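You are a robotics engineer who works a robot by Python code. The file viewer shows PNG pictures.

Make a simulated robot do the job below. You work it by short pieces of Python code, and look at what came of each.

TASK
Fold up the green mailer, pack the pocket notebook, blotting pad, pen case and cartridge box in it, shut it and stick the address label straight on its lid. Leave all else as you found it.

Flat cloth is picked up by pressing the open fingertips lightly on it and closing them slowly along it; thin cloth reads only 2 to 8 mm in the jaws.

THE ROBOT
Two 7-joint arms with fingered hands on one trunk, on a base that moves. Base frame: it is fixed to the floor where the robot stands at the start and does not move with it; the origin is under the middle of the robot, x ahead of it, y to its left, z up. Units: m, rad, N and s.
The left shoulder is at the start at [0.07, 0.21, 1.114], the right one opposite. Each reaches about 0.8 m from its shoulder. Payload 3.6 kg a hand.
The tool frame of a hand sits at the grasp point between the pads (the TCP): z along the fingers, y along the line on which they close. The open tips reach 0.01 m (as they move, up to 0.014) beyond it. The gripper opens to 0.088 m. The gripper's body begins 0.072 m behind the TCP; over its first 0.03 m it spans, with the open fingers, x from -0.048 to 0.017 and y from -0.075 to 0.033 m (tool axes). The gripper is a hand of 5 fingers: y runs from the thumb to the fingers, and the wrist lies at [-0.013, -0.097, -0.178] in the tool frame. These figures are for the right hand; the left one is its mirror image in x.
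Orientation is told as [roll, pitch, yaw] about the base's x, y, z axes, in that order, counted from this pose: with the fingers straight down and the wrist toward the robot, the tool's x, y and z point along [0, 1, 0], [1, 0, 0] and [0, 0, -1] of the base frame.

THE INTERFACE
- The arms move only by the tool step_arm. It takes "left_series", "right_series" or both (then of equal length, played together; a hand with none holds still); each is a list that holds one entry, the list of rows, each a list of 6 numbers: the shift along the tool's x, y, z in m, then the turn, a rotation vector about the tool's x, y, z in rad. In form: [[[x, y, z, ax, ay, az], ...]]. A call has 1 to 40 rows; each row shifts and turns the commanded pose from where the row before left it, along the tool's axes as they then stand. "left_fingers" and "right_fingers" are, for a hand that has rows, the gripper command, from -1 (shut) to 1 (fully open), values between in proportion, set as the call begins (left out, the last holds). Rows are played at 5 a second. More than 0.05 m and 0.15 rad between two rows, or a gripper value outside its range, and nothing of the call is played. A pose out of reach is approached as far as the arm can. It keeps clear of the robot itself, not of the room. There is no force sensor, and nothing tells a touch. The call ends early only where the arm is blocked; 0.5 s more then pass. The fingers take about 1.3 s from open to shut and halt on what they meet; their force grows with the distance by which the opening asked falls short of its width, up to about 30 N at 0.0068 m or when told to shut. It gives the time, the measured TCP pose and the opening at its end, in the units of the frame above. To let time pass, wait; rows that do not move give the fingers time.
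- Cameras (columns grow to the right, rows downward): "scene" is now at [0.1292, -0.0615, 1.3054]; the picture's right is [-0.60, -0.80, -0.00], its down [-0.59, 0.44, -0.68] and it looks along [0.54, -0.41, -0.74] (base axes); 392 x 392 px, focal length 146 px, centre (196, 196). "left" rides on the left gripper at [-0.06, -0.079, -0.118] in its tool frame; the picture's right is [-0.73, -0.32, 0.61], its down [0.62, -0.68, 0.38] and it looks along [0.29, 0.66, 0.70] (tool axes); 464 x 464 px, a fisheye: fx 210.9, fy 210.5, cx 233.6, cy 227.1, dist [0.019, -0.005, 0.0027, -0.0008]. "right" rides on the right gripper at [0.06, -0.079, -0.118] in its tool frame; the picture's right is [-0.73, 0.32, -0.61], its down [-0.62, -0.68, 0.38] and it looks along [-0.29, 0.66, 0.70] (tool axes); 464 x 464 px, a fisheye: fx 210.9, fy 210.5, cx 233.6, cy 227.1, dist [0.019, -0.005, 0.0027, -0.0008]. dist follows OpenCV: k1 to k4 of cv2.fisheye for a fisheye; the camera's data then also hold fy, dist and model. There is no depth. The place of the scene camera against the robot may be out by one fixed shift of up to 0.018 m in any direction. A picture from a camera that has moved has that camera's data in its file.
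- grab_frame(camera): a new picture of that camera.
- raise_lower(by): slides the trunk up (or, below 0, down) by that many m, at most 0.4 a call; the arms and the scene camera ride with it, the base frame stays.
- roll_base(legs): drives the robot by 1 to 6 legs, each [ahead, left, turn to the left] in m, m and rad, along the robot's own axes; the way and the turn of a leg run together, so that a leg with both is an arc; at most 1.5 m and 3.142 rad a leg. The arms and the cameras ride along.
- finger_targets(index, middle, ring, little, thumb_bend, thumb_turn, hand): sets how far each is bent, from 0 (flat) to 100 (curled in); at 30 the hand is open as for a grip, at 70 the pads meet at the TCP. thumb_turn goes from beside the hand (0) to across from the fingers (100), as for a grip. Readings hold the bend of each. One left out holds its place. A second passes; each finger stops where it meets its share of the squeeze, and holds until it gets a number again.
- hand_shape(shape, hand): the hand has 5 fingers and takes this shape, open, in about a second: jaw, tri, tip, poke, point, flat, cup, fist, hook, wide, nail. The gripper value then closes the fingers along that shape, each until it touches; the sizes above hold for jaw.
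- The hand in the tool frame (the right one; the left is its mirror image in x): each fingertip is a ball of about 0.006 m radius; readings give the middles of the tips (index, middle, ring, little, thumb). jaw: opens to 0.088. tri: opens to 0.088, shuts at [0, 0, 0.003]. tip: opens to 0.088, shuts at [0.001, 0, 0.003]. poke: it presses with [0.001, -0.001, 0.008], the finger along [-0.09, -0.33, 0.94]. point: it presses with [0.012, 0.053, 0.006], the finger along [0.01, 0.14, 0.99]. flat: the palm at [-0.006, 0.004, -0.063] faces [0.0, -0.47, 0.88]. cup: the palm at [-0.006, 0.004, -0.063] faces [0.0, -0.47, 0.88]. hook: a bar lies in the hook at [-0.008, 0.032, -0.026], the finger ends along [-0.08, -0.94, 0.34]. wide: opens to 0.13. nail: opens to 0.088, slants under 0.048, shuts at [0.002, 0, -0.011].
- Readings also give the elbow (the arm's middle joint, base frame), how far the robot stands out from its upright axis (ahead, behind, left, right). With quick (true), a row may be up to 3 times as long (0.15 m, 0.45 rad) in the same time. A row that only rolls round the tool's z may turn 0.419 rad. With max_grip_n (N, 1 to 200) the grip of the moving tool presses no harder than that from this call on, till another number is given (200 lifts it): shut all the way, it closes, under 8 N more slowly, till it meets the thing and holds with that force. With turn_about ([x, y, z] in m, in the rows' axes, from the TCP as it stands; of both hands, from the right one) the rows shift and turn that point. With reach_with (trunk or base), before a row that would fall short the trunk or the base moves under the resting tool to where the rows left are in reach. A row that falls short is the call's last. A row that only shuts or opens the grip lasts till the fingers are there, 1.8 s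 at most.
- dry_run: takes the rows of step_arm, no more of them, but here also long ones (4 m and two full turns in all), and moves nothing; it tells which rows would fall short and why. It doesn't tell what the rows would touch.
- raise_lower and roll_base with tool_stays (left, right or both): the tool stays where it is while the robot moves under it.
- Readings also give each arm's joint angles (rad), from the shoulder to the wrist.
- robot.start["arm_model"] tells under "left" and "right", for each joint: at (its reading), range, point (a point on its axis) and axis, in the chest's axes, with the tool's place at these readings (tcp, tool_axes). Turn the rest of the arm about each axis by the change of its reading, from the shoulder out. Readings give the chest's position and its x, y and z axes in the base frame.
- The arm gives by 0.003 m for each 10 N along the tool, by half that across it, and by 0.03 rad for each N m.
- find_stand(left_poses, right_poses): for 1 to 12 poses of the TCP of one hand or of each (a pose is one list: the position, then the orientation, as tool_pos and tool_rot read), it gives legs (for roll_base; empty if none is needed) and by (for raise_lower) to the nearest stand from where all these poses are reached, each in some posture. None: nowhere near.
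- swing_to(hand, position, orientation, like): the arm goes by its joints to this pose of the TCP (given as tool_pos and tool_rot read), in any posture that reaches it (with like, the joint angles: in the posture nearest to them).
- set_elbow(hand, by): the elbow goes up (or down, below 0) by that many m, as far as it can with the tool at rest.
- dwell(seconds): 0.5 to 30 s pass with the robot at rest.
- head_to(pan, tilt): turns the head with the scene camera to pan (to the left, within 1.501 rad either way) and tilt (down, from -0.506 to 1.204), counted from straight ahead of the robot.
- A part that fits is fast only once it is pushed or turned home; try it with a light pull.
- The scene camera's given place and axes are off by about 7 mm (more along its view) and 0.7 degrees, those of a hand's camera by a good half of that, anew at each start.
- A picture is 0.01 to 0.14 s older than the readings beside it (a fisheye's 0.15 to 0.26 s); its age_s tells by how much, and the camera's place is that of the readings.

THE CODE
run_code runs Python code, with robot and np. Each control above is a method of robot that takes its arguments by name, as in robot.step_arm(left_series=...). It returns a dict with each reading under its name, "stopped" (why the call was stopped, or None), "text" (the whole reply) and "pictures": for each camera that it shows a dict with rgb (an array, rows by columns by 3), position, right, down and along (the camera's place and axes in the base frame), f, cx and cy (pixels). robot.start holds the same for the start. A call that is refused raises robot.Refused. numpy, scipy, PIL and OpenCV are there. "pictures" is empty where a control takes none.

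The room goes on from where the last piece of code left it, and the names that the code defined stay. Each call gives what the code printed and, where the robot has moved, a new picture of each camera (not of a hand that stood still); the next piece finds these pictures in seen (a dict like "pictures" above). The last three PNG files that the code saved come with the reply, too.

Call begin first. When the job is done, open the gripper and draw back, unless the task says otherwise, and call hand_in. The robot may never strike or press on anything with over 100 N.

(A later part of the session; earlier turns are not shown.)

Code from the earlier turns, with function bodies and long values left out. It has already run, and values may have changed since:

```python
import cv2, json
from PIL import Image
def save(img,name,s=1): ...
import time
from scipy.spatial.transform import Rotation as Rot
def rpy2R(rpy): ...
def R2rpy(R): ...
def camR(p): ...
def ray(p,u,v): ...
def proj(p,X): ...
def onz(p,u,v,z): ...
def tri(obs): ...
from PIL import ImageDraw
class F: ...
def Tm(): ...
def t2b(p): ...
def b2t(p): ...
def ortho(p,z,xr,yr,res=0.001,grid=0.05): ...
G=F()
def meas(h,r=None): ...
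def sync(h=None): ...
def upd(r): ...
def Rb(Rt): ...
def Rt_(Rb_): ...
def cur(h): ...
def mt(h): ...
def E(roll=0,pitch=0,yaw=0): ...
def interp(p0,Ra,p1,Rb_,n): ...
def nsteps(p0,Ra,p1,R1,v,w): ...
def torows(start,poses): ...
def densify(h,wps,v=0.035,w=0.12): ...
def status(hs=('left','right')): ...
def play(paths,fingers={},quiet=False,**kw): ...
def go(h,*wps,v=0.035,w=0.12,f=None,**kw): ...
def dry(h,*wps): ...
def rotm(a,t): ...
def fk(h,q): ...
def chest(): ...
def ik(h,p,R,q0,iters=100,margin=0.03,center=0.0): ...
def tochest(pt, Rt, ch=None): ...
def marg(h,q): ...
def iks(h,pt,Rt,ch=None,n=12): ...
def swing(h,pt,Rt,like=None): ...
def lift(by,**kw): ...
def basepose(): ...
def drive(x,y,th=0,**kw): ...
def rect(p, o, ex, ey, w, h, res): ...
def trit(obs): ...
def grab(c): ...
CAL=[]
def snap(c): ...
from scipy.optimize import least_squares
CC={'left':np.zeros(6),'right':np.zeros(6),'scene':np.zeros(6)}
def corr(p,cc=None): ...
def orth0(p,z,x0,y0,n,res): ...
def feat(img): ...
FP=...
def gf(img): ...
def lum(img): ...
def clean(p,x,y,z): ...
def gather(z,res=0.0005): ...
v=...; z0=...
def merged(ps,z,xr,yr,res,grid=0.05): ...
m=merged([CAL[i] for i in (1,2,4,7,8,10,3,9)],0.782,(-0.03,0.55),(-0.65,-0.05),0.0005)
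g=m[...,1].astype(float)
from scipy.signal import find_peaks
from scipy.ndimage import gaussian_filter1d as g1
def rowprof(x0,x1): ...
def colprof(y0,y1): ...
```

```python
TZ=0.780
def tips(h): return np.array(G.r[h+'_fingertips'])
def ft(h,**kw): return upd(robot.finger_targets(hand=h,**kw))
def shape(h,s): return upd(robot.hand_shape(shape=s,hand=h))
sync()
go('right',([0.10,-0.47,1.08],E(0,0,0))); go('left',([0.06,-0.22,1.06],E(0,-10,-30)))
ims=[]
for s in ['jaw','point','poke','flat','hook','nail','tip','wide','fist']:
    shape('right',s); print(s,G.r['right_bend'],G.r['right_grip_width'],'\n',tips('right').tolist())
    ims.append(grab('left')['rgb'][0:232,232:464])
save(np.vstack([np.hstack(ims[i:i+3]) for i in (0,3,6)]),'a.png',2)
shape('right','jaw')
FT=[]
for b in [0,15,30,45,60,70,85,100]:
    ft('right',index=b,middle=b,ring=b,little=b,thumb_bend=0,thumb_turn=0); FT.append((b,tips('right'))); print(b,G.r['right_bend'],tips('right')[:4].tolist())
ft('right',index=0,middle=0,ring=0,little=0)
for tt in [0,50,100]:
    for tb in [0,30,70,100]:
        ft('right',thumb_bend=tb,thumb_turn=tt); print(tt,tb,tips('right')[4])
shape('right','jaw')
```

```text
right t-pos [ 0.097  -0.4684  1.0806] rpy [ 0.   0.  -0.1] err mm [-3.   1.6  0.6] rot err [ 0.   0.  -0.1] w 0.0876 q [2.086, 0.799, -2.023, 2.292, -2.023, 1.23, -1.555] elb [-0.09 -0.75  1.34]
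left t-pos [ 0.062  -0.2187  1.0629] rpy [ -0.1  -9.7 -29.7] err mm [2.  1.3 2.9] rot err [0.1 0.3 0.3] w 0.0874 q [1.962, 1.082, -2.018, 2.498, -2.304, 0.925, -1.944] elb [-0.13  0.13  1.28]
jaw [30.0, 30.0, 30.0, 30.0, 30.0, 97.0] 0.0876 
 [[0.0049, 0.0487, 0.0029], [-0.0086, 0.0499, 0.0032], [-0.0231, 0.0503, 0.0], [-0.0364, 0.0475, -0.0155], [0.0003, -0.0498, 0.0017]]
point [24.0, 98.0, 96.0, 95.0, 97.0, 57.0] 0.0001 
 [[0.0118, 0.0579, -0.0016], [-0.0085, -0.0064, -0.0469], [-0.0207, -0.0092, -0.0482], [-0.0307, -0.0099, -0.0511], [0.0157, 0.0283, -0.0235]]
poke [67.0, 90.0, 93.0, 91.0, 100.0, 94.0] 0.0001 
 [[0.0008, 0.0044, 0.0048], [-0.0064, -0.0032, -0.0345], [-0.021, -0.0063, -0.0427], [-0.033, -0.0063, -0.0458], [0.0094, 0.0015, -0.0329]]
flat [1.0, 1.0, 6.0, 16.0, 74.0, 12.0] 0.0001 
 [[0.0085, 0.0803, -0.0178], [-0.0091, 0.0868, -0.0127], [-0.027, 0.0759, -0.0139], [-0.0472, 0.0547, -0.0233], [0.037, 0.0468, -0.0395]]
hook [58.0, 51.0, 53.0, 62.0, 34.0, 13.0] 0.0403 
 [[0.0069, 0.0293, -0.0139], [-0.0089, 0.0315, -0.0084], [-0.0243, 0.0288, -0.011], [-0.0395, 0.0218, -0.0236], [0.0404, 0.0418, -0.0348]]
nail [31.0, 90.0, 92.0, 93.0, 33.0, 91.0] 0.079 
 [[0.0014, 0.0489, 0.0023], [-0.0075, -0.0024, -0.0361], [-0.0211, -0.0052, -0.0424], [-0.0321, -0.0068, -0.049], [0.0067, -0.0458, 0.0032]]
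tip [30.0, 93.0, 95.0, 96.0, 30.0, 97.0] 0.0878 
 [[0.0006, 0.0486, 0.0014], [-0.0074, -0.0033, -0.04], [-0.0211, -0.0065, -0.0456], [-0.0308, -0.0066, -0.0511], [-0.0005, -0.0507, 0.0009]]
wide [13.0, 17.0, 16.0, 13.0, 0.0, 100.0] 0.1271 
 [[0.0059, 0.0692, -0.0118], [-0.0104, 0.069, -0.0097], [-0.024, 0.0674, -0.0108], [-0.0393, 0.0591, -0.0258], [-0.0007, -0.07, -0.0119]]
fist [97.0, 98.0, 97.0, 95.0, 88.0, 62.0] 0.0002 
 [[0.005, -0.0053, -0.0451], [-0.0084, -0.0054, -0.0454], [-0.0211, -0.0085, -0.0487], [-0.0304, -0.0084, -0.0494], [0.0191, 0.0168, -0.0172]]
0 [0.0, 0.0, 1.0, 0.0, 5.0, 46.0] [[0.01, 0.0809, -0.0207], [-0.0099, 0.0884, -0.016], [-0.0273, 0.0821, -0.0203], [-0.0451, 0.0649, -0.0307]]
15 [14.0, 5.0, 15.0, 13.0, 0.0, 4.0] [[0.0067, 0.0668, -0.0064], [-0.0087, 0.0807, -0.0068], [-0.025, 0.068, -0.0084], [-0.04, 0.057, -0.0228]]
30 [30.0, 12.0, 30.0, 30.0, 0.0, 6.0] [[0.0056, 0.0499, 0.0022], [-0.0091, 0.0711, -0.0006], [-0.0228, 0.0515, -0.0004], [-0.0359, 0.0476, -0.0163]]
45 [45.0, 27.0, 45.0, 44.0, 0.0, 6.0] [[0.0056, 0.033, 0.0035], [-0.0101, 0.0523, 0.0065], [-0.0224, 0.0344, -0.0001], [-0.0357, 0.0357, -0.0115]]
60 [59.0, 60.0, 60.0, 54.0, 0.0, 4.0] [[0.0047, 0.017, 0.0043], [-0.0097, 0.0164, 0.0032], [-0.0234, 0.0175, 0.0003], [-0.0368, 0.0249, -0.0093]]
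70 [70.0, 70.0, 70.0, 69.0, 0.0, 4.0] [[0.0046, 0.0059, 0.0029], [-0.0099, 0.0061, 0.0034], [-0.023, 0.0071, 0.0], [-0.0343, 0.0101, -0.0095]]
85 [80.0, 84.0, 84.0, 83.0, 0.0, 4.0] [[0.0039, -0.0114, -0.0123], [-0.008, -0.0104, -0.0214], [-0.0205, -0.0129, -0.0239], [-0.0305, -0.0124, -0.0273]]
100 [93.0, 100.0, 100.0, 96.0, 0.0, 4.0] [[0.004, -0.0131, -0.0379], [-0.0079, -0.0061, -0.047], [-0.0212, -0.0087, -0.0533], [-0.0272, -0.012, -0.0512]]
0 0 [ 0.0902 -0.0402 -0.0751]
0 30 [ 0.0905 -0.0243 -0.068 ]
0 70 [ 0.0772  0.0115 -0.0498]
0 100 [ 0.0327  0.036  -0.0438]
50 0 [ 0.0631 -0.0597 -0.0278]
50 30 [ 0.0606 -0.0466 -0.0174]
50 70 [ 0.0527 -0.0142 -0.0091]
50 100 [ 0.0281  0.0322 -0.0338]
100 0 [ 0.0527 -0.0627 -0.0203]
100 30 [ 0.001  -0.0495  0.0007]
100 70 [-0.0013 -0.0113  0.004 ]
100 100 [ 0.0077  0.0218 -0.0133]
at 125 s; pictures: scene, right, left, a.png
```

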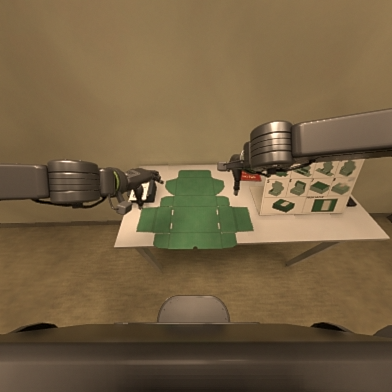

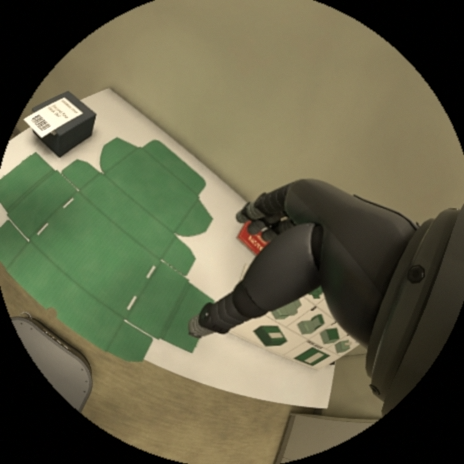

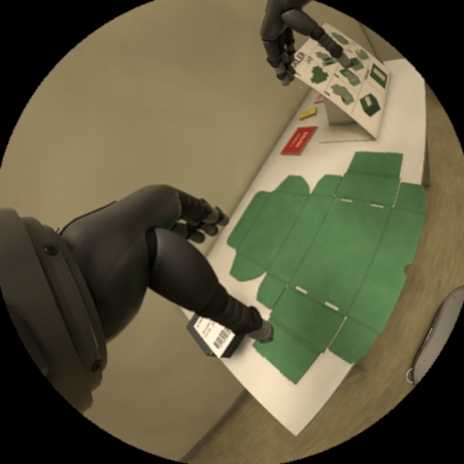

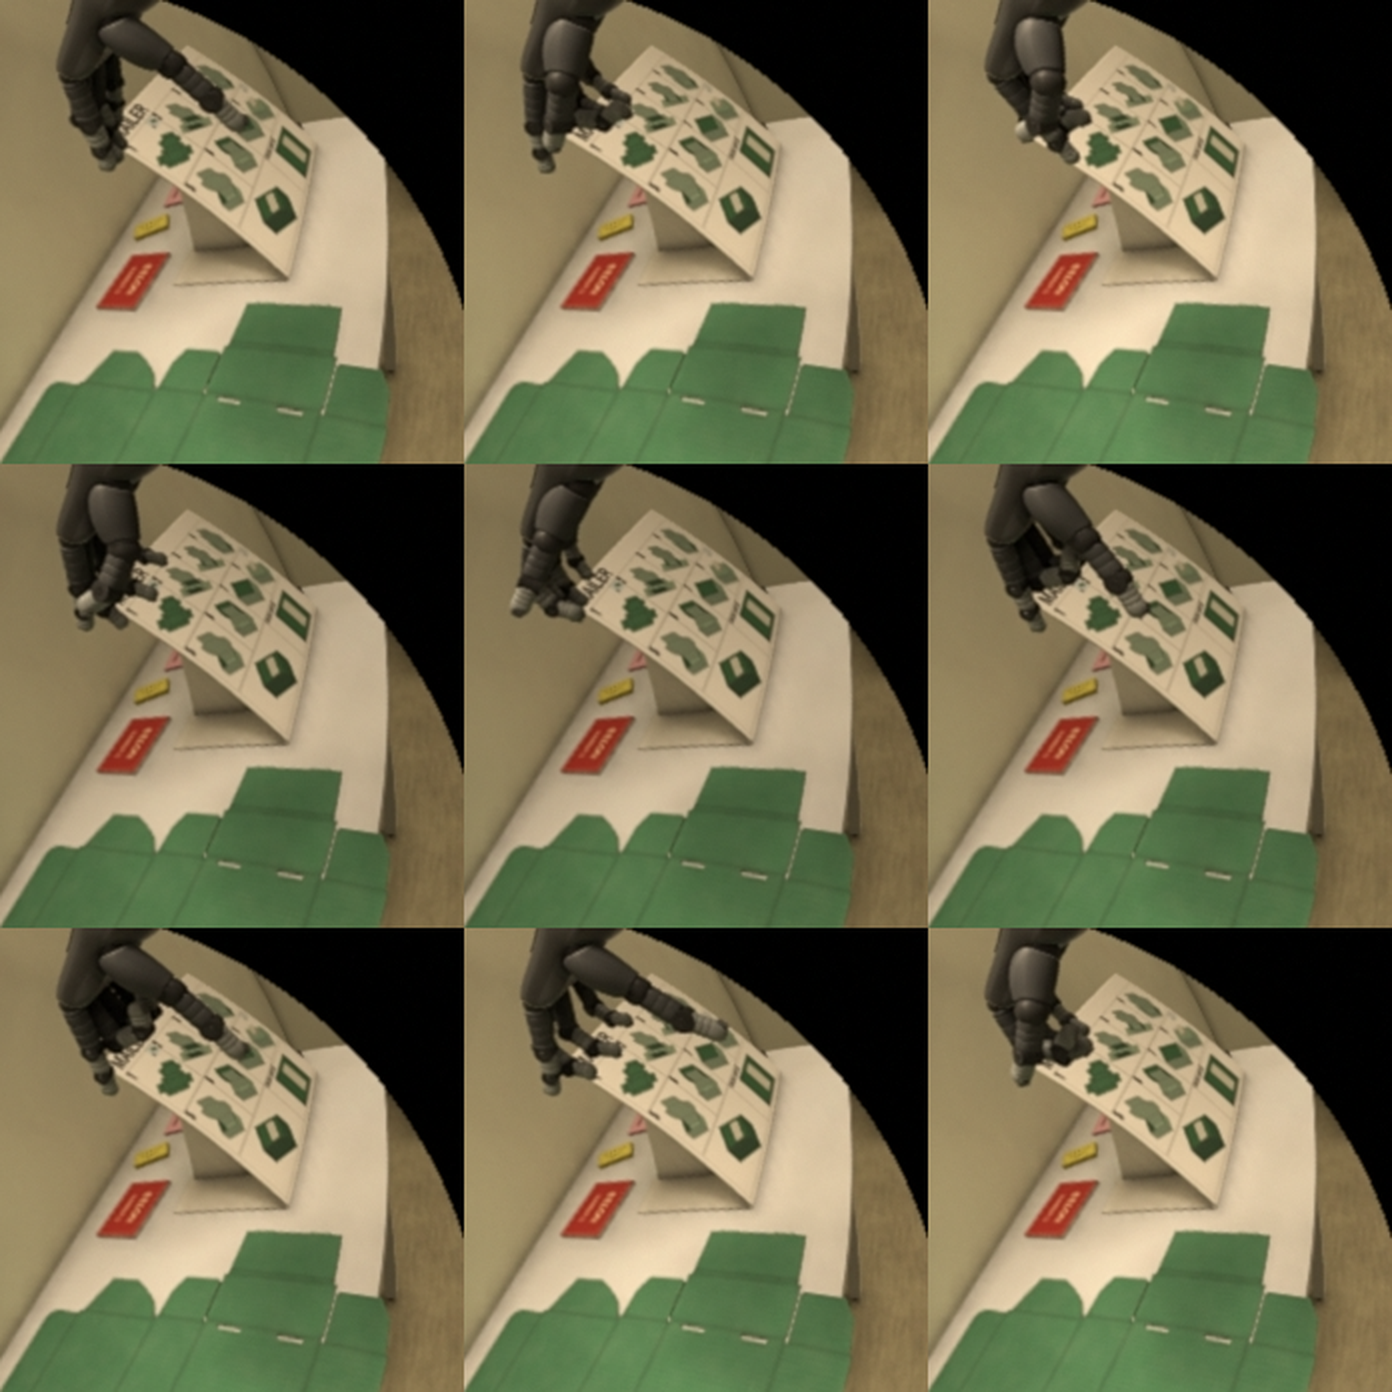

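```python
sync()
go('right',([0.16,-0.50,1.05],E(0,0,0)))
go('left',([0.13,-0.33,1.09],E(0,-35,-60)))
def gridimg(img,o,res,step=0.02):
    im=Image.fromarray(img); d=ImageDraw.Draw(im,'RGBA')
    for a in np.arange(np.ceil(o[0]/step)*step,o[0]+im.width*res,step):
        u=(a-o[0])/res; d.line([(u,0),(u,im.height)],fill=(0,255,255,70)); d.text((u+1,1),'%d'%round(a*1000),fill=(255,255,0,255))
    for a in np.arange(np.ceil(o[1]/step)*step,o[1]+im.height*res,step):
        u=(a-o[1])/res; d.line([(0,u),(im.width,u)],fill=(0,255,255,70)); d.text((1,u+1),'%d'%round(a*1000),fill=(255,255,0,255))
    return np.array(im)
def handside(p,h):
    P_,R=mt(h); o=(-0.11,-0.15)
    im=rect(corr(p),P_+R[:,1]*o[0]+R[:,2]*o[1],R[:,1],R[:,2],0.22,0.18,0.0005)
    im=(255*(im/255.)**0.6).astype(np.uint8)
    im=gridimg(im,o,0.0005)
    for t in tips(h): cv2.circle(im,(int((t[1]-o[0])/0.0005),int((t[2]-o[1])/0.0005)),2,(255,0,0),-1)
    return im
def grip(h,f,n=1,**kw): return play({h:[cur(h)]*n},{h:f},quiet=True,**kw)
ims=[]
def rec(n):
    upd(robot.dwell(seconds=0.8)); print(n,G.r['right_bend'],G.r['right_grip_width'],tips('right').tolist()); ims.append(handside(snap('left'),'right'))
rec('jaw'); grip('right',0); rec('half'); grip('right',-1); rec('shut')
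for s in ['poke','point','flat','hook','nail']:
    shape('right',s); rec(s)
grip('right',-0.5); rec('nail -0.5')
save(np.vstack([np.hstack(ims[i:i+3]) for i in (0,3,6)]),'a.png')
shape('right','jaw')
```

```text
right t-pos [ 0.1607 -0.5019  1.0473] rpy [ 0.1  0.1 -0.1] err mm [ 0.7 -1.9 -2.7] rot err [ 0.1  0.1 -0.1] w 0.0805 q [1.979, 0.822, -2.068, 2.072, -2.082, 1.084, -1.73] elb [-0.08 -0.76  1.31]
left t-pos [ 0.1301 -0.3315  1.0887] rpy [  0.1 -34.8 -60.3] err mm [ 0.1 -1.5 -1.3] rot err [ 0.2  0.  -0.2] w 0.0874 q [1.623, 0.897, -1.817, 2.121, -2.597, 0.22, -2.152] elb [-0.07  0.09  1.24]
jaw [31.0, 30.0, 30.0, 31.0, 35.0, 97.0] 0.0805 [[0.0046, 0.0488, 0.0014], [-0.0084, 0.0498, 0.0025], [-0.0229, 0.0498, 0.0], [-0.036, 0.0476, -0.0157], [0.0005, -0.05, 0.0004]]
half [50.0, 50.0, 50.0, 50.0, 50.0, 100.0] 0.0437 [[0.0047, 0.0267, 0.0034], [-0.0091, 0.028, 0.0027], [-0.0223, 0.028, 0.0], [-0.0359, 0.03, -0.0101], [0.0002, -0.0295, 0.0024]]
shut [72.0, 71.0, 71.0, 71.0, 76.0, 100.0] 0.0 [[0.0053, -0.0005, 0.0025], [-0.0081, 0.0023, 0.0036], [-0.0231, 0.0019, 0.0001], [-0.0351, 0.0035, -0.0096], [-0.0004, 0.0024, 0.0008]]
poke [71.0, 93.0, 95.0, 96.0, 100.0, 100.0] 0.0 [[0.0022, -0.0012, 0.0013], [-0.0084, -0.0032, -0.0391], [-0.0212, -0.0067, -0.047], [-0.0311, -0.0079, -0.052], [0.0041, -0.0031, -0.0351]]
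point [28.0, 100.0, 100.0, 100.0, 99.0, 87.0] 0.0 [[0.0116, 0.053, -0.0003], [-0.008, -0.0052, -0.0488], [-0.0202, -0.0085, -0.053], [-0.0308, -0.0075, -0.0564], [0.015, 0.0262, -0.0219]]
flat [0.0, 0.0, 0.0, 0.0, 70.0, 0.0] 0.0003 [[0.0104, 0.0815, -0.0206], [-0.0082, 0.0897, -0.0165], [-0.0283, 0.0822, -0.0196], [-0.0462, 0.0626, -0.0299], [0.0338, 0.0471, -0.0384]]
hook [60.0, 53.0, 58.0, 67.0, 76.0, 13.0] 0.0397 [[0.0072, 0.0279, -0.014], [-0.0092, 0.0304, -0.0086], [-0.0238, 0.0263, -0.0134], [-0.0394, 0.0182, -0.025], [0.0405, 0.0408, -0.0349]]
nail [31.0, 93.0, 95.0, 96.0, 30.0, 97.0] 0.0822 [[-0.0006, 0.0494, 0.002], [-0.0084, -0.0023, -0.0389], [-0.0211, -0.0068, -0.0449], [-0.0298, -0.0074, -0.0513], [-0.0001, -0.0508, 0.0017]]
nail -0.5 [70.0, 93.0, 95.0, 97.0, 50.0, 100.0] 0.0222 [[0.0016, 0.0183, -0.0106], [-0.0085, -0.0038, -0.0392], [-0.0217, -0.0056, -0.0454], [-0.031, -0.007, -0.0522], [0.0006, -0.018, -0.0111]]
at 151 s; pictures: scene, right, left, a.png
```

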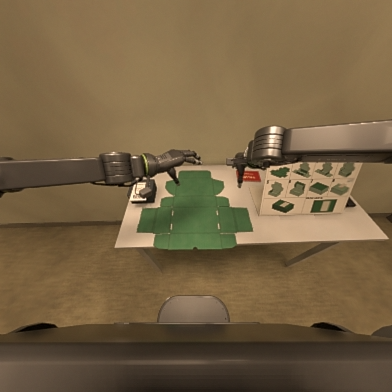

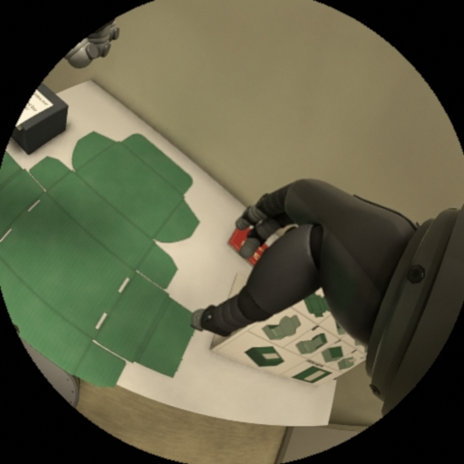

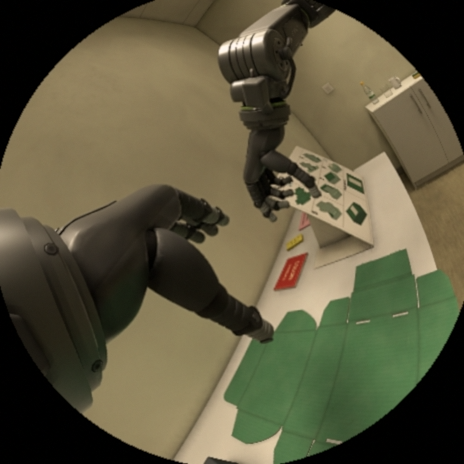

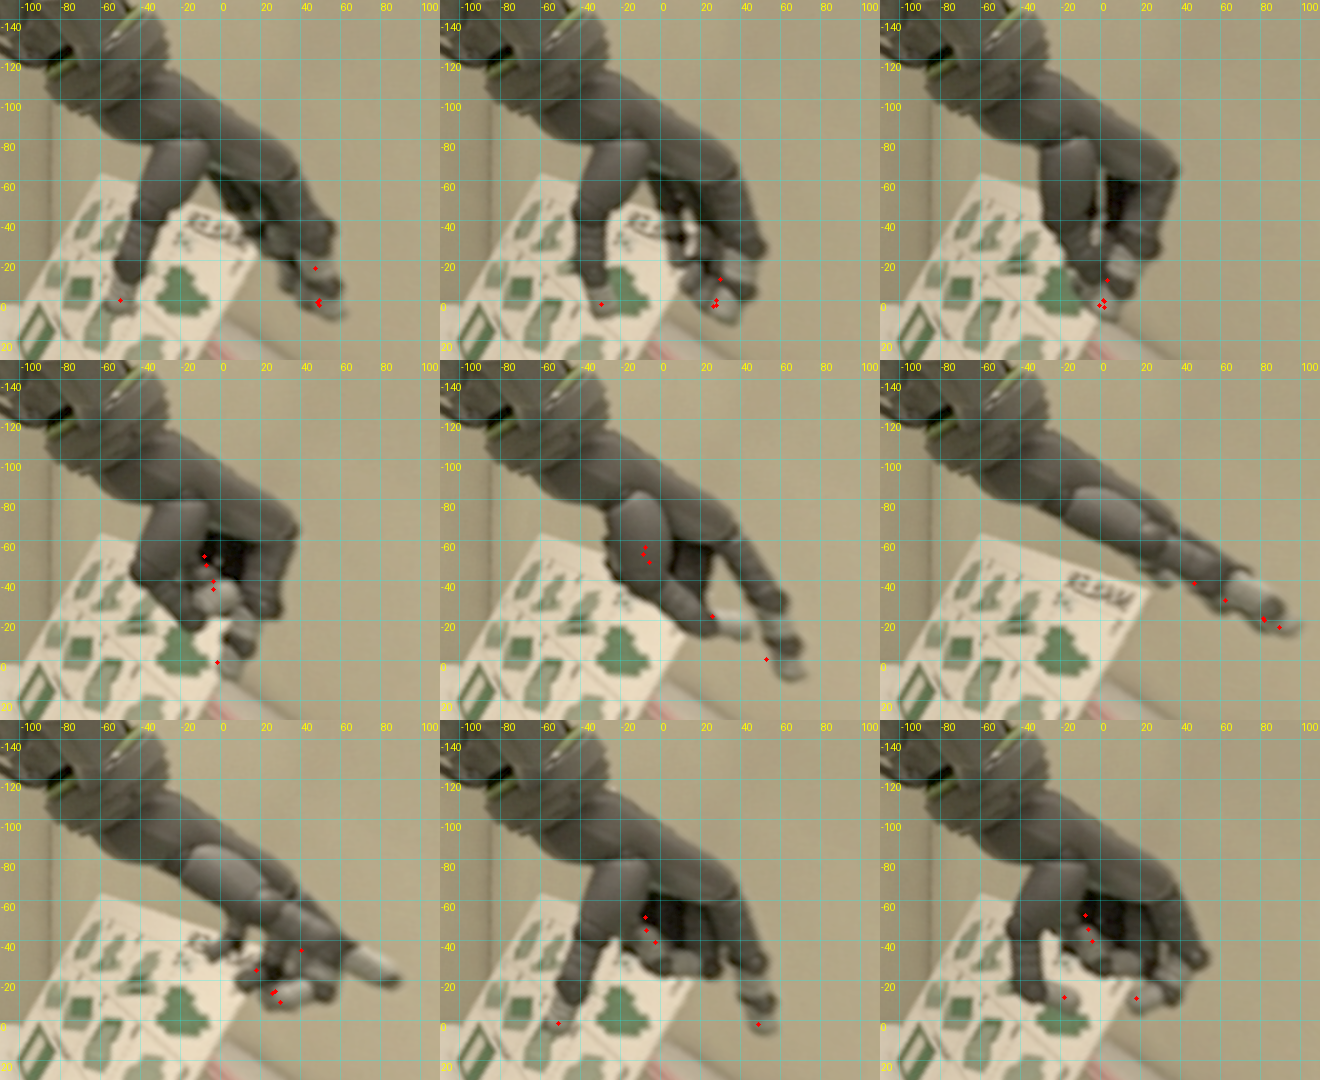

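```python
HB=0.0725; WB=0.1197; HW=0.0735
def T4(R=np.eye(3),t=(0,0,0)):
    M=np.eye(4); M[:3,:3]=R; M[:3,3]=t; return M
def hinge(o,u,ang):
    # child frame: x = outward (u), z = inside face normal, y = z cross x; folded up by ang
    u=np.array(u,float); z=np.array([0,0,1.]); y=np.cross(z,u); a=np.radians(ang)
    x2=u*np.cos(a)+z*np.sin(a); z2=np.cross(x2,y)
    return T4(np.array([x2,y,z2]).T,o)
def rc(l,w0,w1=None): w1=w1 or w0; return [(0,-w0),(l,-w1),(l,w1),(0,w0)]
BOX=dict(x=0.1325,y=-0.3515,z=0.781,yaw=0,pitch=0,roll=0,F=0,B=0,FL=0,FR=0,BL=0,BR=0,L=0,R=0,Ls=0,Rs=0,Li=0,Ri=0,lid=0,DL=0,DR=0,T=0)
def frames(b):
    M={}; M['base']=T4(Rot.from_euler('xyz',[b['roll'],b['pitch'],b['yaw']],degrees=True).as_matrix(),[b['x'],b['y'],b['z']])
    M['F']=M['base']@hinge((-HB,0,0),(-1,0,0),b['F']); M['B']=M['base']@hinge((HB,0,0),(1,0,0),b['B'])
    M['FL']=M['F']@hinge((0,-0.116,0),(0,-1,0),b['FL']); M['FR']=M['F']@hinge((0,0.116,0),(0,1,0),b['FR'])
    M['BL']=M['B']@hinge((0,0.116,0),(0,1,0),b['BL']); M['BR']=M['B']@hinge((0,-0.116,0),(0,-1,0),b['BR'])
    for k,s in (('L',1),('R',-1)):
        M[k]=M['base']@hinge((0,s*WB,0),(0,s,0),b[k]); M[k+'s']=M[k]@hinge((0.073,0,0),(1,0,0),b[k+'s']); M[k+'i']=M[k+'s']@hinge((0.007,0,0),(1,0,0),b[k+'i'])
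    M['lid']=M['B']@hinge((HW,0,0),(1,0,0),b['lid']); M['T']=M['lid']@hinge((0.1405,0,0),(1,0,0),b['T'])
    M['DL']=M['lid']@hinge((0,0.1078,0),(0,1,0),b['DL']); M['DR']=M['lid']@hinge((0,-0.1078,0),(0,-1,0),b['DR'])
    return M
ear=[(0,0.004),(0.063,0.004),(0.068,0.009),(0.068,0.055),(0.043,0.068),(0,0.071)]
dust=[(0,0.002),(0.02,0.008),(0.04,0.027),(0.064,0.064),(0.064,0.110),(0,0.134)]
fl=lambda P:[(a,-b) for a,b in P]
POLY=dict(base=[(-HB,-WB),(HB,-WB),(HB,WB),(-HB,WB)],F=rc(HW,0.116),B=rc(HW,0.116),FL=ear,FR=fl(ear),BL=fl(ear),BR=ear,L=rc(0.073,HB),R=rc(0.073,HB),Ls=rc(0.007,0.069),Rs=rc(0.007,0.069),Li=rc(0.072,0.069,0.066),Ri=rc(0.072,0.069,0.066),lid=rc(0.1405,0.1078),
  T=[(0,-0.1025),(0.05,-0.1025),(0.063,-0.097),(0.068,-0.085),(0.068,0.085),(0.063,0.097),(0.05,0.1025),(0,0.1025)],DL=fl(dust),DR=dust)
def pp(b,k,u,v,w=0): return (frames(b)[k]@np.array([u,v,w,1]))[:3]
def polys(b,sub=4):
    M=frames(b); out={}
    for k,P_ in POLY.items():
        P_=np.array(P_); Q=np.roll(P_,-1,0); t=np.arange(sub)/sub
        D=(P_[:,None]*(1-t)[None,:,None]+Q[:,None]*t[None,:,None]).reshape(-1,2)
        out[k]=D@M[k][:3,:2].T+M[k][:3,3]
    return out
def overlay(p,b,s=2,col=(255,0,255),crop=None,keys=None):
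    q=corr(p); im=np.array(Image.fromarray(p['rgb']).resize((p['rgb'].shape[1]*s,p['rgb'].shape[0]*s),Image.LANCZOS))
    if b is not None:
      for k,X in polys(b,6).items():
        if keys and k not in keys: continue
        uv=(proj(q,t2b(X))+0.5)*s-0.5
        cv2.polylines(im,[np.round(uv*16).astype(np.int32)],True,col,1,cv2.LINE_AA,4)
    if crop: im=im[crop[1]*s:crop[3]*s,crop[0]*s:crop[2]*s]
    return im
def gmask(img):
    f=img.astype(np.float32); return np.clip(((f[...,1]-f[...,0])/(f[...,1]+10)-0.06)/0.16,0,1)
def prep(p):
    g=gmask(p['rgb']); dark=(p['rgb'].max(2)<75)&(g<0.6)
    W=1-cv2.dilate(dark.astype(np.uint8),np.ones((3,3))).astype(np.float32)
    return corr(p),g,W
def rend(q,Pl,shape):
    m=np.zeros((shape[0]*2,shape[1]*2),np.uint8)
    for X in Pl.values():
        uv=np.clip((proj(q,t2b(X))+0.5)*2-0.5,-2000,3000)
        cv2.fillPoly(m,[np.round(uv*16).astype(np.int32)],255,cv2.LINE_8,4)
    return cv2.resize(m,(shape[1],shape[0]),interpolation=cv2.INTER_AREA).astype(np.float32)/255
def cost(b,pr):
    Pl=polys(b); return sum(float((((rend(q,Pl,g.shape)-g)**2)*W).sum()) for q,g,W in pr)
def fit(b,ps,keys,scan={},steps=(8,4,2,1,0.5)):
    b=dict(b); pr=[prep(p) for p in ps]
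    for k,(lo,hi) in scan.items():
        a=np.arange(lo,hi+1,5.); c=[cost({**b,k:x},pr) for x in a]; b[k]=a[int(np.argmin(c))]
    c0=cost(b,pr)
    for st in steps:
        for rep in range(6):
            imp=False
            for k in keys:
                d=st*(0.0006 if k in 'xyz' else 0.3 if k in ('yaw','pitch','roll') else 1)
                for sg in (1,-1):
                    for _ in range(10):
                        c=cost({**b,k:b[k]+sg*d},pr)
                        if c<c0-1e-3: c0=c; b[k]+=sg*d; imp=True
                        else: break
            if not imp: break
    print('fit',{k:round(float(b[k]),4) for k in keys},'cost',round(c0)); return b
def snaps(): return [snap(c) for c in ('scene','left','right')]
def show3(ps,b=None,name='a.png',sc=(110,140,280,290),keys=None):
    a=overlay(ps[1],b,2,keys=keys); c=overlay(ps[2],b,2,keys=keys)
    Image.fromarray(np.hstack([a,c])).save(name)
    Image.fromarray(overlay(ps[0],b,6,crop=sc,keys=keys)).save('s_'+name)
t0=time.time(); BOX=fit(BOX,[CAL[2],CAL[8],CAL[3],CAL[9]],['x','y','yaw','F','B','L','R']); print(time.time()-t0)
show3([CAL[12],CAL[8],CAL[3]],BOX)
```

```text
fit {'x': 0.1325, 'y': -0.3509, 'yaw': -0.15, 'F': -1.0, 'B': -1.0, 'L': -2.0, 'R': -1.5} cost 5026
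1.8146636486053467
at 151 s; pictures: a.png, s_a.png
```

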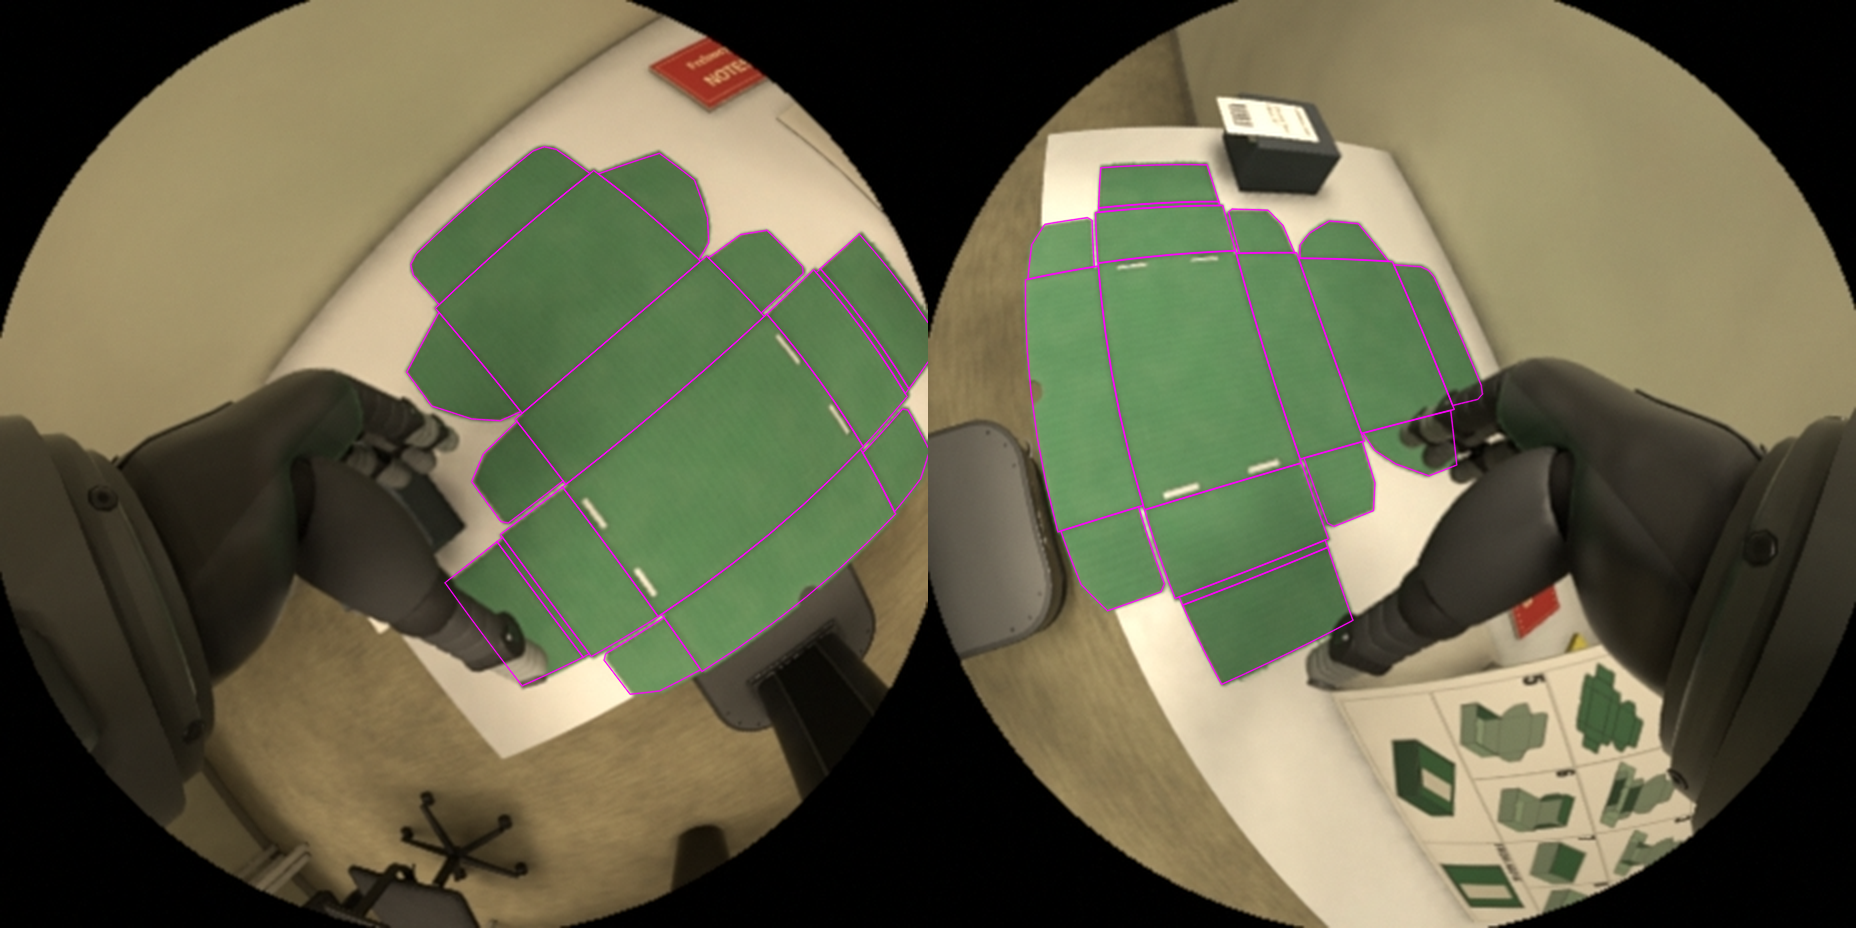

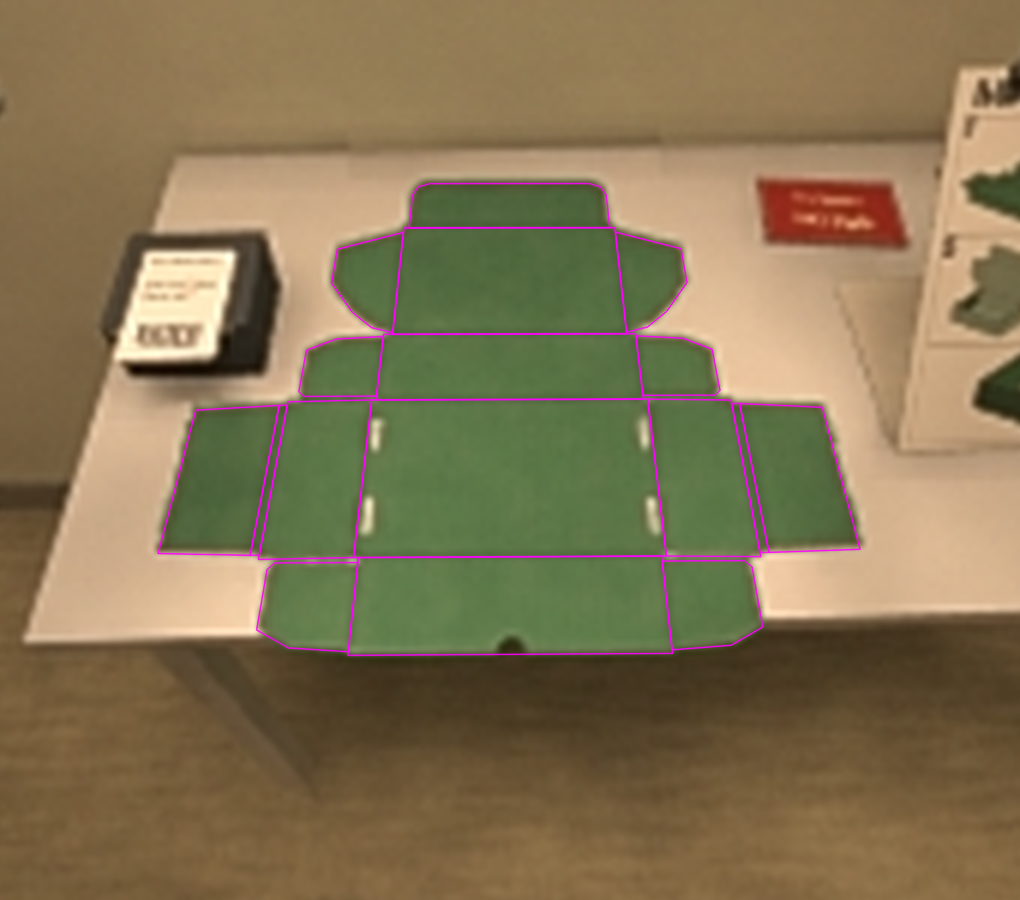

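```python
BOX.update(F=0,B=0,L=0,R=0,yaw=0,y=-0.3515)
def fine(h,p=None,R=None,**kw):
    c,C=cur(h); p=c if p is None else np.array(p,float); R=C if R is None else R
    sync(h); m,M=mt(h)
    if np.linalg.norm(m-p)>0.0012 or Rot.from_matrix(M.T@R).magnitude()>0.012: go(h,(p,R),quiet=True,**kw)
    else: G.cmd[h]=(t2b(p),Rb(R))
def goto(h,*wps,**kw):
    kw['quiet']=True; sync(h); r=go(h,*wps,**kw)
    if not r.get('stopped'): fine(h); status([h])
    return r
def at(pt,R,loc): return (np.array(pt,float)-R@np.array(loc,float),R)
def wtips(h):
    p,R=mt(h); return p+tips(h)@R.T
goto('right',([0.05,-0.56,1.05],E(0,-10,10)))
goto('left',([0.155,-0.29,0.86],E(0,0,-70)),f=0.3)
goto('left',([0.155,-0.29,0.80],None))
for z in np.arange(0.796,0.7855,-0.0015):
    go('left',([0.155,-0.29,z],None),quiet=True)
    print(round(z,4),mt('left')[0],wtips('left')[:,2],G.r['left_bend'])
```

```text
right t-pos [ 0.0657 -0.5539  1.0536] rpy [-0.2 -8.5  8.9] err mm [15.7  6.1  3.6] rot err [-0.4  1.5 -1.1] w 0.0819 q [2.03, 1.295, -2.142, 2.515, -2.375, 1.066, -1.848] elb [-0.19 -0.84  1.26]
left t-pos [ 0.1535 -0.291   0.8578] rpy [  0.4  -0.9 -69.9] err mm [-1.5 -1.  -2.2] rot err [-0.7 -0.7  0.1] w 0.0605 q [1.763, 0.312, -2.578, 1.573, -2.745, -0.117, -1.827] elb [ 0.01 -0.05  1.26]
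left t-pos [ 0.154  -0.2905  0.8002] rpy [  0.4  -1.  -69.8] err mm [-1.  -0.5  0.2] rot err [-0.1 -0.   0.1] w 0.0606 q [1.583, 0.297, -2.541, 1.422, -2.646, -0.126, -2.007] elb [ 0.01 -0.05  1.21]
0.796 [ 0.1548 -0.2894  0.7963] [0.7937 0.7937 0.7974 0.8081 0.7932] [44.0, 44.0, 44.0, 43.0, 43.0, 99.0]
0.7945 [ 0.1523 -0.2901  0.7953] [0.7927 0.7927 0.7964 0.8072 0.7921] [44.0, 44.0, 44.0, 43.0, 43.0, 99.0]
0.793 [ 0.1536 -0.2889  0.7943] [0.7917 0.7917 0.7954 0.8062 0.7911] [44.0, 44.0, 44.0, 43.0, 43.0, 99.0]
0.7915 [ 0.1541 -0.2888  0.7935] [0.7909 0.791  0.7947 0.8054 0.7903] [44.0, 44.0, 44.0, 43.0, 43.0, 99.0]
0.79 [ 0.1544 -0.2885  0.7923] [0.7896 0.7897 0.7934 0.8041 0.79  ] [44.0, 44.0, 44.0, 43.0, 46.0, 99.0]
0.7885 [ 0.1534 -0.289   0.7938] [0.7911 0.7911 0.7948 0.8055 0.7897] [44.0, 44.0, 44.0, 43.0, 43.0, 100.0]
0.787 [ 0.1534 -0.2891  0.7937] [0.791  0.791  0.7947 0.8054 0.7897] [44.0, 44.0, 44.0, 43.0, 42.0, 100.0]
0.7855 [ 0.1553 -0.2898  0.7927] [0.7899 0.7903 0.7936 0.8044 0.7891] [44.0, 45.0, 44.0, 43.0, 44.0, 99.0]
at 163 s; pictures: scene, right, left
```

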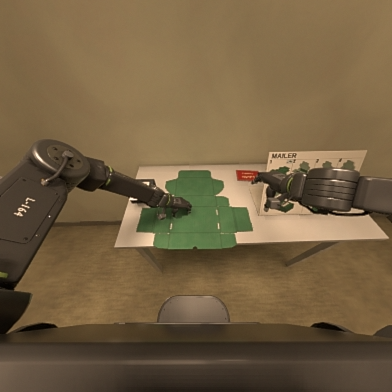

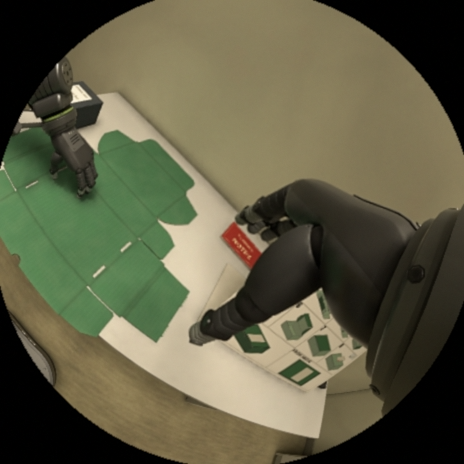

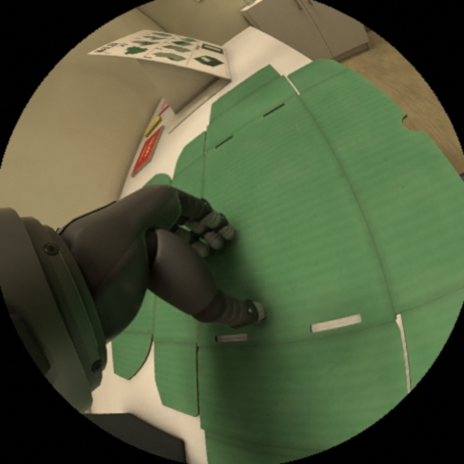

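```python
go('left',([0.155,-0.29,0.80],None),v=0.005,quiet=True)
go('left',([0.155,-0.29,0.95],None))
drive(-0.44,-0.35,0); lift(-0.07); upd(robot.dwell(seconds=0.6)); sync(); status()
goto('left',([0.155,-0.29,0.81],E(0,0,-65)))
shape('right','flat')
MT=np.array([-0.008,0.0897,-0.0165])
RF=E(0,-28,20)
dry('right',at([-0.03,-0.45,0.95],RF,MT),at([-0.05,-0.40,0.85],RF,MT),at([-0.04,-0.39,0.77],RF,MT),at([0.0,-0.39,0.77],RF,MT),at([0.06,-0.39,0.84],RF,MT),at([0.11,-0.39,0.82],RF,MT))
```

```text
left t-pos [ 0.1541 -0.2895  0.8821] rpy [  0.6  -2.1 -69.7] err mm [ -0.9   0.5 -67.9] rot err [-1.1 -0.6  0.2] w 0.0591 q [1.822, 0.342, -2.574, 1.63, -2.775, -0.115, -1.789] elb [ 0.   -0.04  1.28]
base [-0.4392 -0.3507 -0.01  ] chest [-0.4342 -0.3507  1.2298]
left t-pos [ 0.0746 -0.3009  0.8123] rpy [  0.6  -2.1 -69.7] err mm [0. 0. 0.] rot err [0. 0. 0.] w 0.0591 q [1.819, 0.34, -2.574, 1.627, -2.765, -0.115, -1.801] elb [-0.08 -0.05  1.21]
right t-pos [-0.0126 -0.568   0.9817] rpy [-0.2 -8.5  8.9] err mm [0. 0. 0.] rot err [0. 0. 0.] w 0.082 q [2.07, 1.292, -2.182, 2.515, -2.374, 1.058, -1.841] elb [-0.27 -0.85  1.2 ]
left t-pos [ 0.1179 -0.296   0.8095] rpy [  0.5  -3.  -67. ] err mm [-37.1  -6.   -0.5] rot err [-2.6 -1.7 -2. ] w 0.0591 q [1.777, 0.311, -2.566, 1.445, -2.869, -0.215, -1.651] elb [-0.07 -0.06  1.19]
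right hand would fall short: row 1, 2, 3, 4, 5, 6 (row 1: joint 4 at its end (1 is at the shoulder); short by 0.158 m and 0.384 rad; another posture of the arm reaches the last pose; with reach_with the robot looks for a place from which the rows are in reach)
right fingertips at the last pose, as now bent (base frame): [[0.43, -0.442, 0.817], [0.438, -0.461, 0.814], [0.43, -0.479, 0.816], [0.41, -0.497, 0.815], [0.39, -0.41, 0.817]]
at 172 s; pictures: scene, right, left
```

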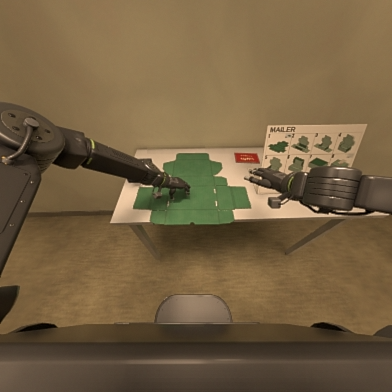

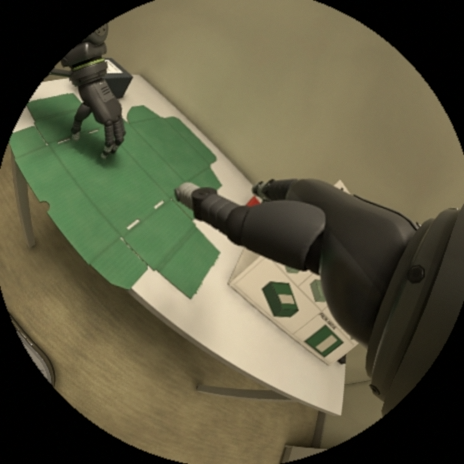

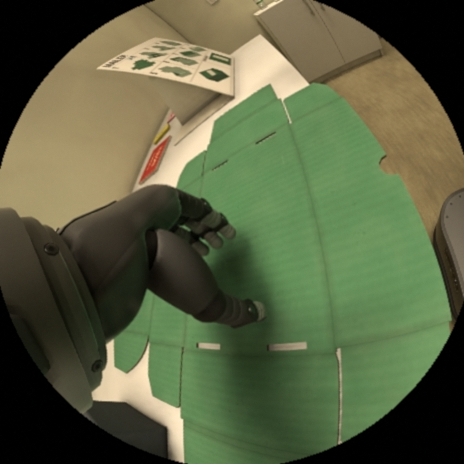

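```python
class Abort(Exception): pass
KNOWN=set(robot.start.keys())
def play(paths,fingers={},quiet=False,tol=0.013,**kw):
    n=max(len(v) for v in paths.values())
    paths={h:list(v)+[v[-1]]*(n-len(v)) for h,v in paths.items()}
    for i in range(0,n,40):
        a=dict(kw)
        for h,v in paths.items():
            a[h+'_series']=[torows(cur(h),v[i:i+40])]
            if h in fingers: a[h+'_fingers']=fingers[h]
        r=upd(robot.step_arm(**a)); G.last=r
        bad=bool(r.get('stopped')) or 'short' in r['text']
        for h,v in paths.items():
            q,Q=v[i:i+40][-1]; G.cmd[h]=(t2b(q),Rb(Q)); m,M=mt(h)
            if np.linalg.norm(m-q)>tol or Rot.from_matrix(M.T@Q).magnitude()>0.08: bad=True
        if bad:
            print([l for l in r['text'].split('\n') if l.split(':')[0] not in KNOWN]); status(paths.keys())
            for h in paths: sync(h)
            raise Abort('move did not arrive')
    if not quiet: status(paths.keys())
    return r
def dry(h,*wps,v=0.1,w=0.3):
    ps=densify(h,wps,v,w)
    r=robot.dry_run(**{h+'_series':[torows(cur(h),ps)]}); t=[l for l in r['text'].split('\n') if 'fingertips' not in l]; print(len(ps),'rows:',t); return 'would fall short' not in r['text']
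lift(0.25); upd(robot.dwell(seconds=0.5)); sync(); status()
for h,s in (('left',1),('right',-1)):
    pt=[0.03,-0.35+s*0.22,1.15]; R=E(0,-15,-s*15)
    qs=[q for q in iks(h,pt,R,n=24) if q[5]<0 and q[0]>0]
    print([q.round(2) for q in qs])
```

```text
left t-pos [ 0.1186 -0.2965  1.0525] rpy [  0.6  -3.  -67. ] err mm [0. 0. 0.] rot err [0. 0. 0.] w 0.0591 q [1.772, 0.312, -2.56, 1.442, -2.88, -0.215, -1.644] elb [-0.07 -0.06  1.44]
right t-pos [-0.0135 -0.5666  1.226 ] rpy [-0.2 -8.5  8.9] err mm [0. 0. 0.] rot err [0. 0. 0.] w 0.0 q [2.087, 1.292, -2.189, 2.519, -2.361, 1.059, -1.843] elb [-0.27 -0.85  1.44]
[array([ 0.92,  1.31, -1.27,  2.33,  0.43, -0.88,  1.11]), array([ 0.32,  1.16, -0.58,  2.33,  0.5 , -0.99,  0.83])]
[array([ 1.18,  1.31, -1.55,  2.32,  0.41, -0.83,  1.18]), array([ 0.71,  1.27, -1.03,  2.32,  0.47, -0.89,  1.01]), array([ 0.43,  1.19, -0.71,  2.32,  0.51, -0.95,  0.87]), array([ 0.19,  1.  , -0.39,  2.32,  0.54, -1.07,  0.64])]
at 176 s; pictures: scene, right, left
```

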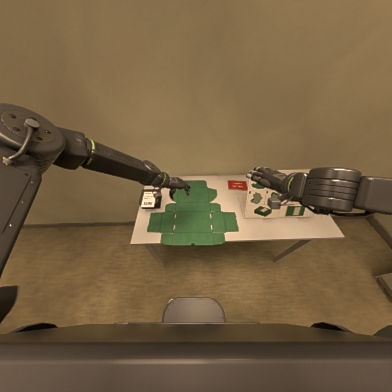

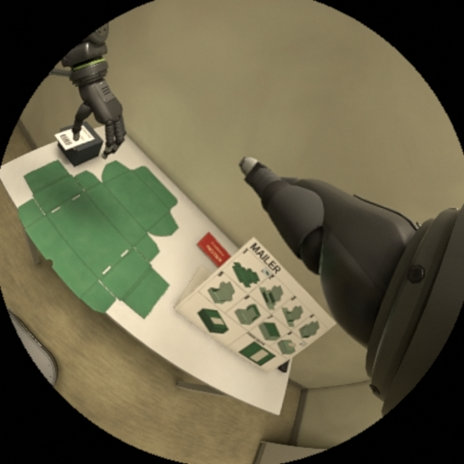

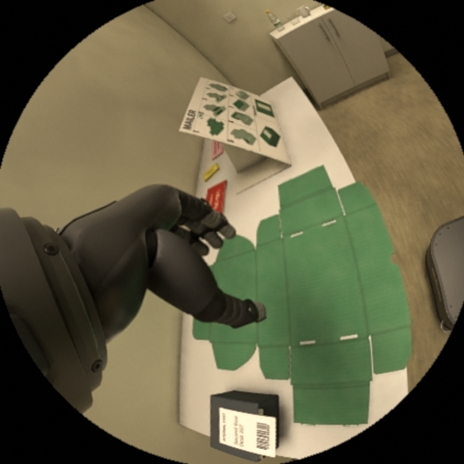

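```python
like=[0.92,1.31,-1.27,2.33,0.43,-0.88,1.11]
swing('left',[0.03,-0.13,1.17],E(0,-15,-15),like)
swing('right',[0.03,-0.57,1.17],E(0,-15,15),like)
lift(-0.20); upd(robot.dwell(seconds=0.5)); sync(); status(); print(b2t(G.r['chest position']))
dry('left',([0.155,-0.29,0.9],E(0,0,-60)),([0.155,-0.29,0.79],None))
dry('right',at([-0.03,-0.45,0.95],RF,MT),at([-0.05,-0.40,0.85],RF,MT),at([-0.04,-0.39,0.77],RF,MT),at([0.0,-0.39,0.77],RF,MT),at([0.06,-0.39,0.84],RF,MT),at([0.11,-0.39,0.82],RF,MT))
dry('right',at([0.02,-0.45,0.95],RF,MT),at([-0.02,-0.40,0.85],RF,MT),at([-0.04,-0.39,0.77],RF,MT),at([0.0,-0.39,0.77],RF,MT),at([0.06,-0.39,0.84],RF,MT),at([0.11,-0.39,0.82],RF,MT))
```

```text
left t-pos [ 0.0302 -0.1303  1.1706] rpy [  0.  -15.1 -15. ] err mm [ 0.2 -0.3  0.6] rot err [-0.  -0.1  0. ] w 0.0595 q [0.923, 1.33, -1.222, 2.353, 0.492, -0.89, 1.079] elb [-0.28  0.15  1.35]
right t-pos [ 0.0309 -0.5696  1.1703] rpy [  0.1 -15.1  15.1] err mm [0.9 0.4 0.3] rot err [ 0.1 -0.1  0.1] w 0.0 q [0.974, 1.304, -1.265, 2.34, 0.501, -0.888, 1.07] elb [-0.28 -0.85  1.35]
left t-pos [ 0.0308 -0.1298  0.971 ] rpy [  0.1 -15.1 -15. ] err mm [0. 0. 0.] rot err [0. 0. 0.] w 0.0595 q [0.906, 1.33, -1.201, 2.353, 0.496, -0.894, 1.072] elb [-0.28  0.15  1.15]
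right t-pos [ 0.0306 -0.5682  0.9703] rpy [ -0.  -15.1  15.1] err mm [0. 0. 0.] rot err [0. 0. 0.] w 0.0 q [0.939, 1.299, -1.227, 2.339, 0.504, -0.895, 1.058] elb [-0.28 -0.85  1.15]
[-0.4369 -0.3498  1.2062]
5 rows: ['every row is in reach']
8 rows: ['right hand would fall short: row 1, 2, 3 (row 1: joint 4 at its end (1 is at the shoulder); short by 0.006 m and 0.0 rad; another posture of the arm reaches the last pose; with reach_with the robot looks for a place from which the rows are in reach)']
8 rows: ['every row is in reach']
at 187 s; pictures: scene, right, left
```

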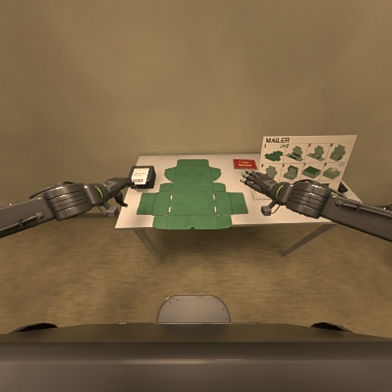

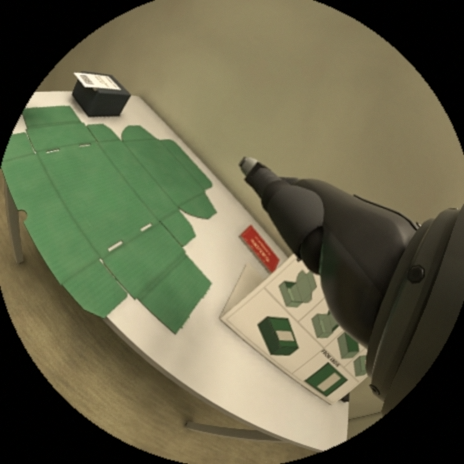

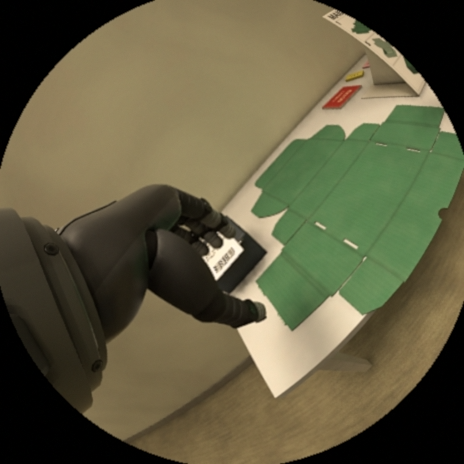

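```python
goto('left',([0.155,-0.29,0.88],E(0,0,-60)),([0.155,-0.29,0.81],None))
go('left',([0.155,-0.29,0.7915],None),v=0.006)
goto('right',at([0.02,-0.45,0.95],RF,MT),at([-0.02,-0.40,0.85],RF,MT),at([-0.04,-0.39,0.80],RF,MT),at([-0.035,-0.39,0.765],RF,MT))
print(wtips('right'))
ps=snaps(); b=fit(BOX,ps,['x','y','yaw']); show3(ps,b)
```

```text
left t-pos [ 0.1555 -0.2915  0.8102] rpy [  0.1  -0.1 -60. ] err mm [ 0.5 -1.5  0.2] rot err [-0.  -0.2  0. ] w 0.0595 q [1.065, 0.459, -1.408, 1.169, 1.461, -0.728, -0.473] elb [-0.11 -0.03  1.07]
left t-pos [ 0.1573 -0.2921  0.7922] rpy [  0.2  -0.4 -60. ] err mm [ 2.3 -2.1  0.7] rot err [-0.3 -0.3 -0. ] w 0.0578 q [1.035, 0.426, -1.398, 1.103, 1.475, -0.707, -0.529] elb [-0.11 -0.04  1.06]
right t-pos [-0.1035 -0.4044  0.7074] rpy [  0.1 -27.8  20.1] err mm [ 1.4  2.6 -0.9] rot err [0.  0.2 0.1] w 0.0 q [0.251, 0.675, -1.532, 1.838, -0.993, -0.97, 1.752] elb [-0.31 -0.73  0.96]
[[-0.0493 -0.3742  0.7595]
 [-0.0335 -0.3882  0.7633]
 [-0.0346 -0.4092  0.7635]
 [-0.0489 -0.4336  0.7635]
 [-0.0922 -0.3639  0.7646]]
fit {'x': 0.1319, 'y': -0.3515, 'yaw': 0.0} cost 3068
at 195 s; pictures: scene, right, left, a.png, s_a.png
```

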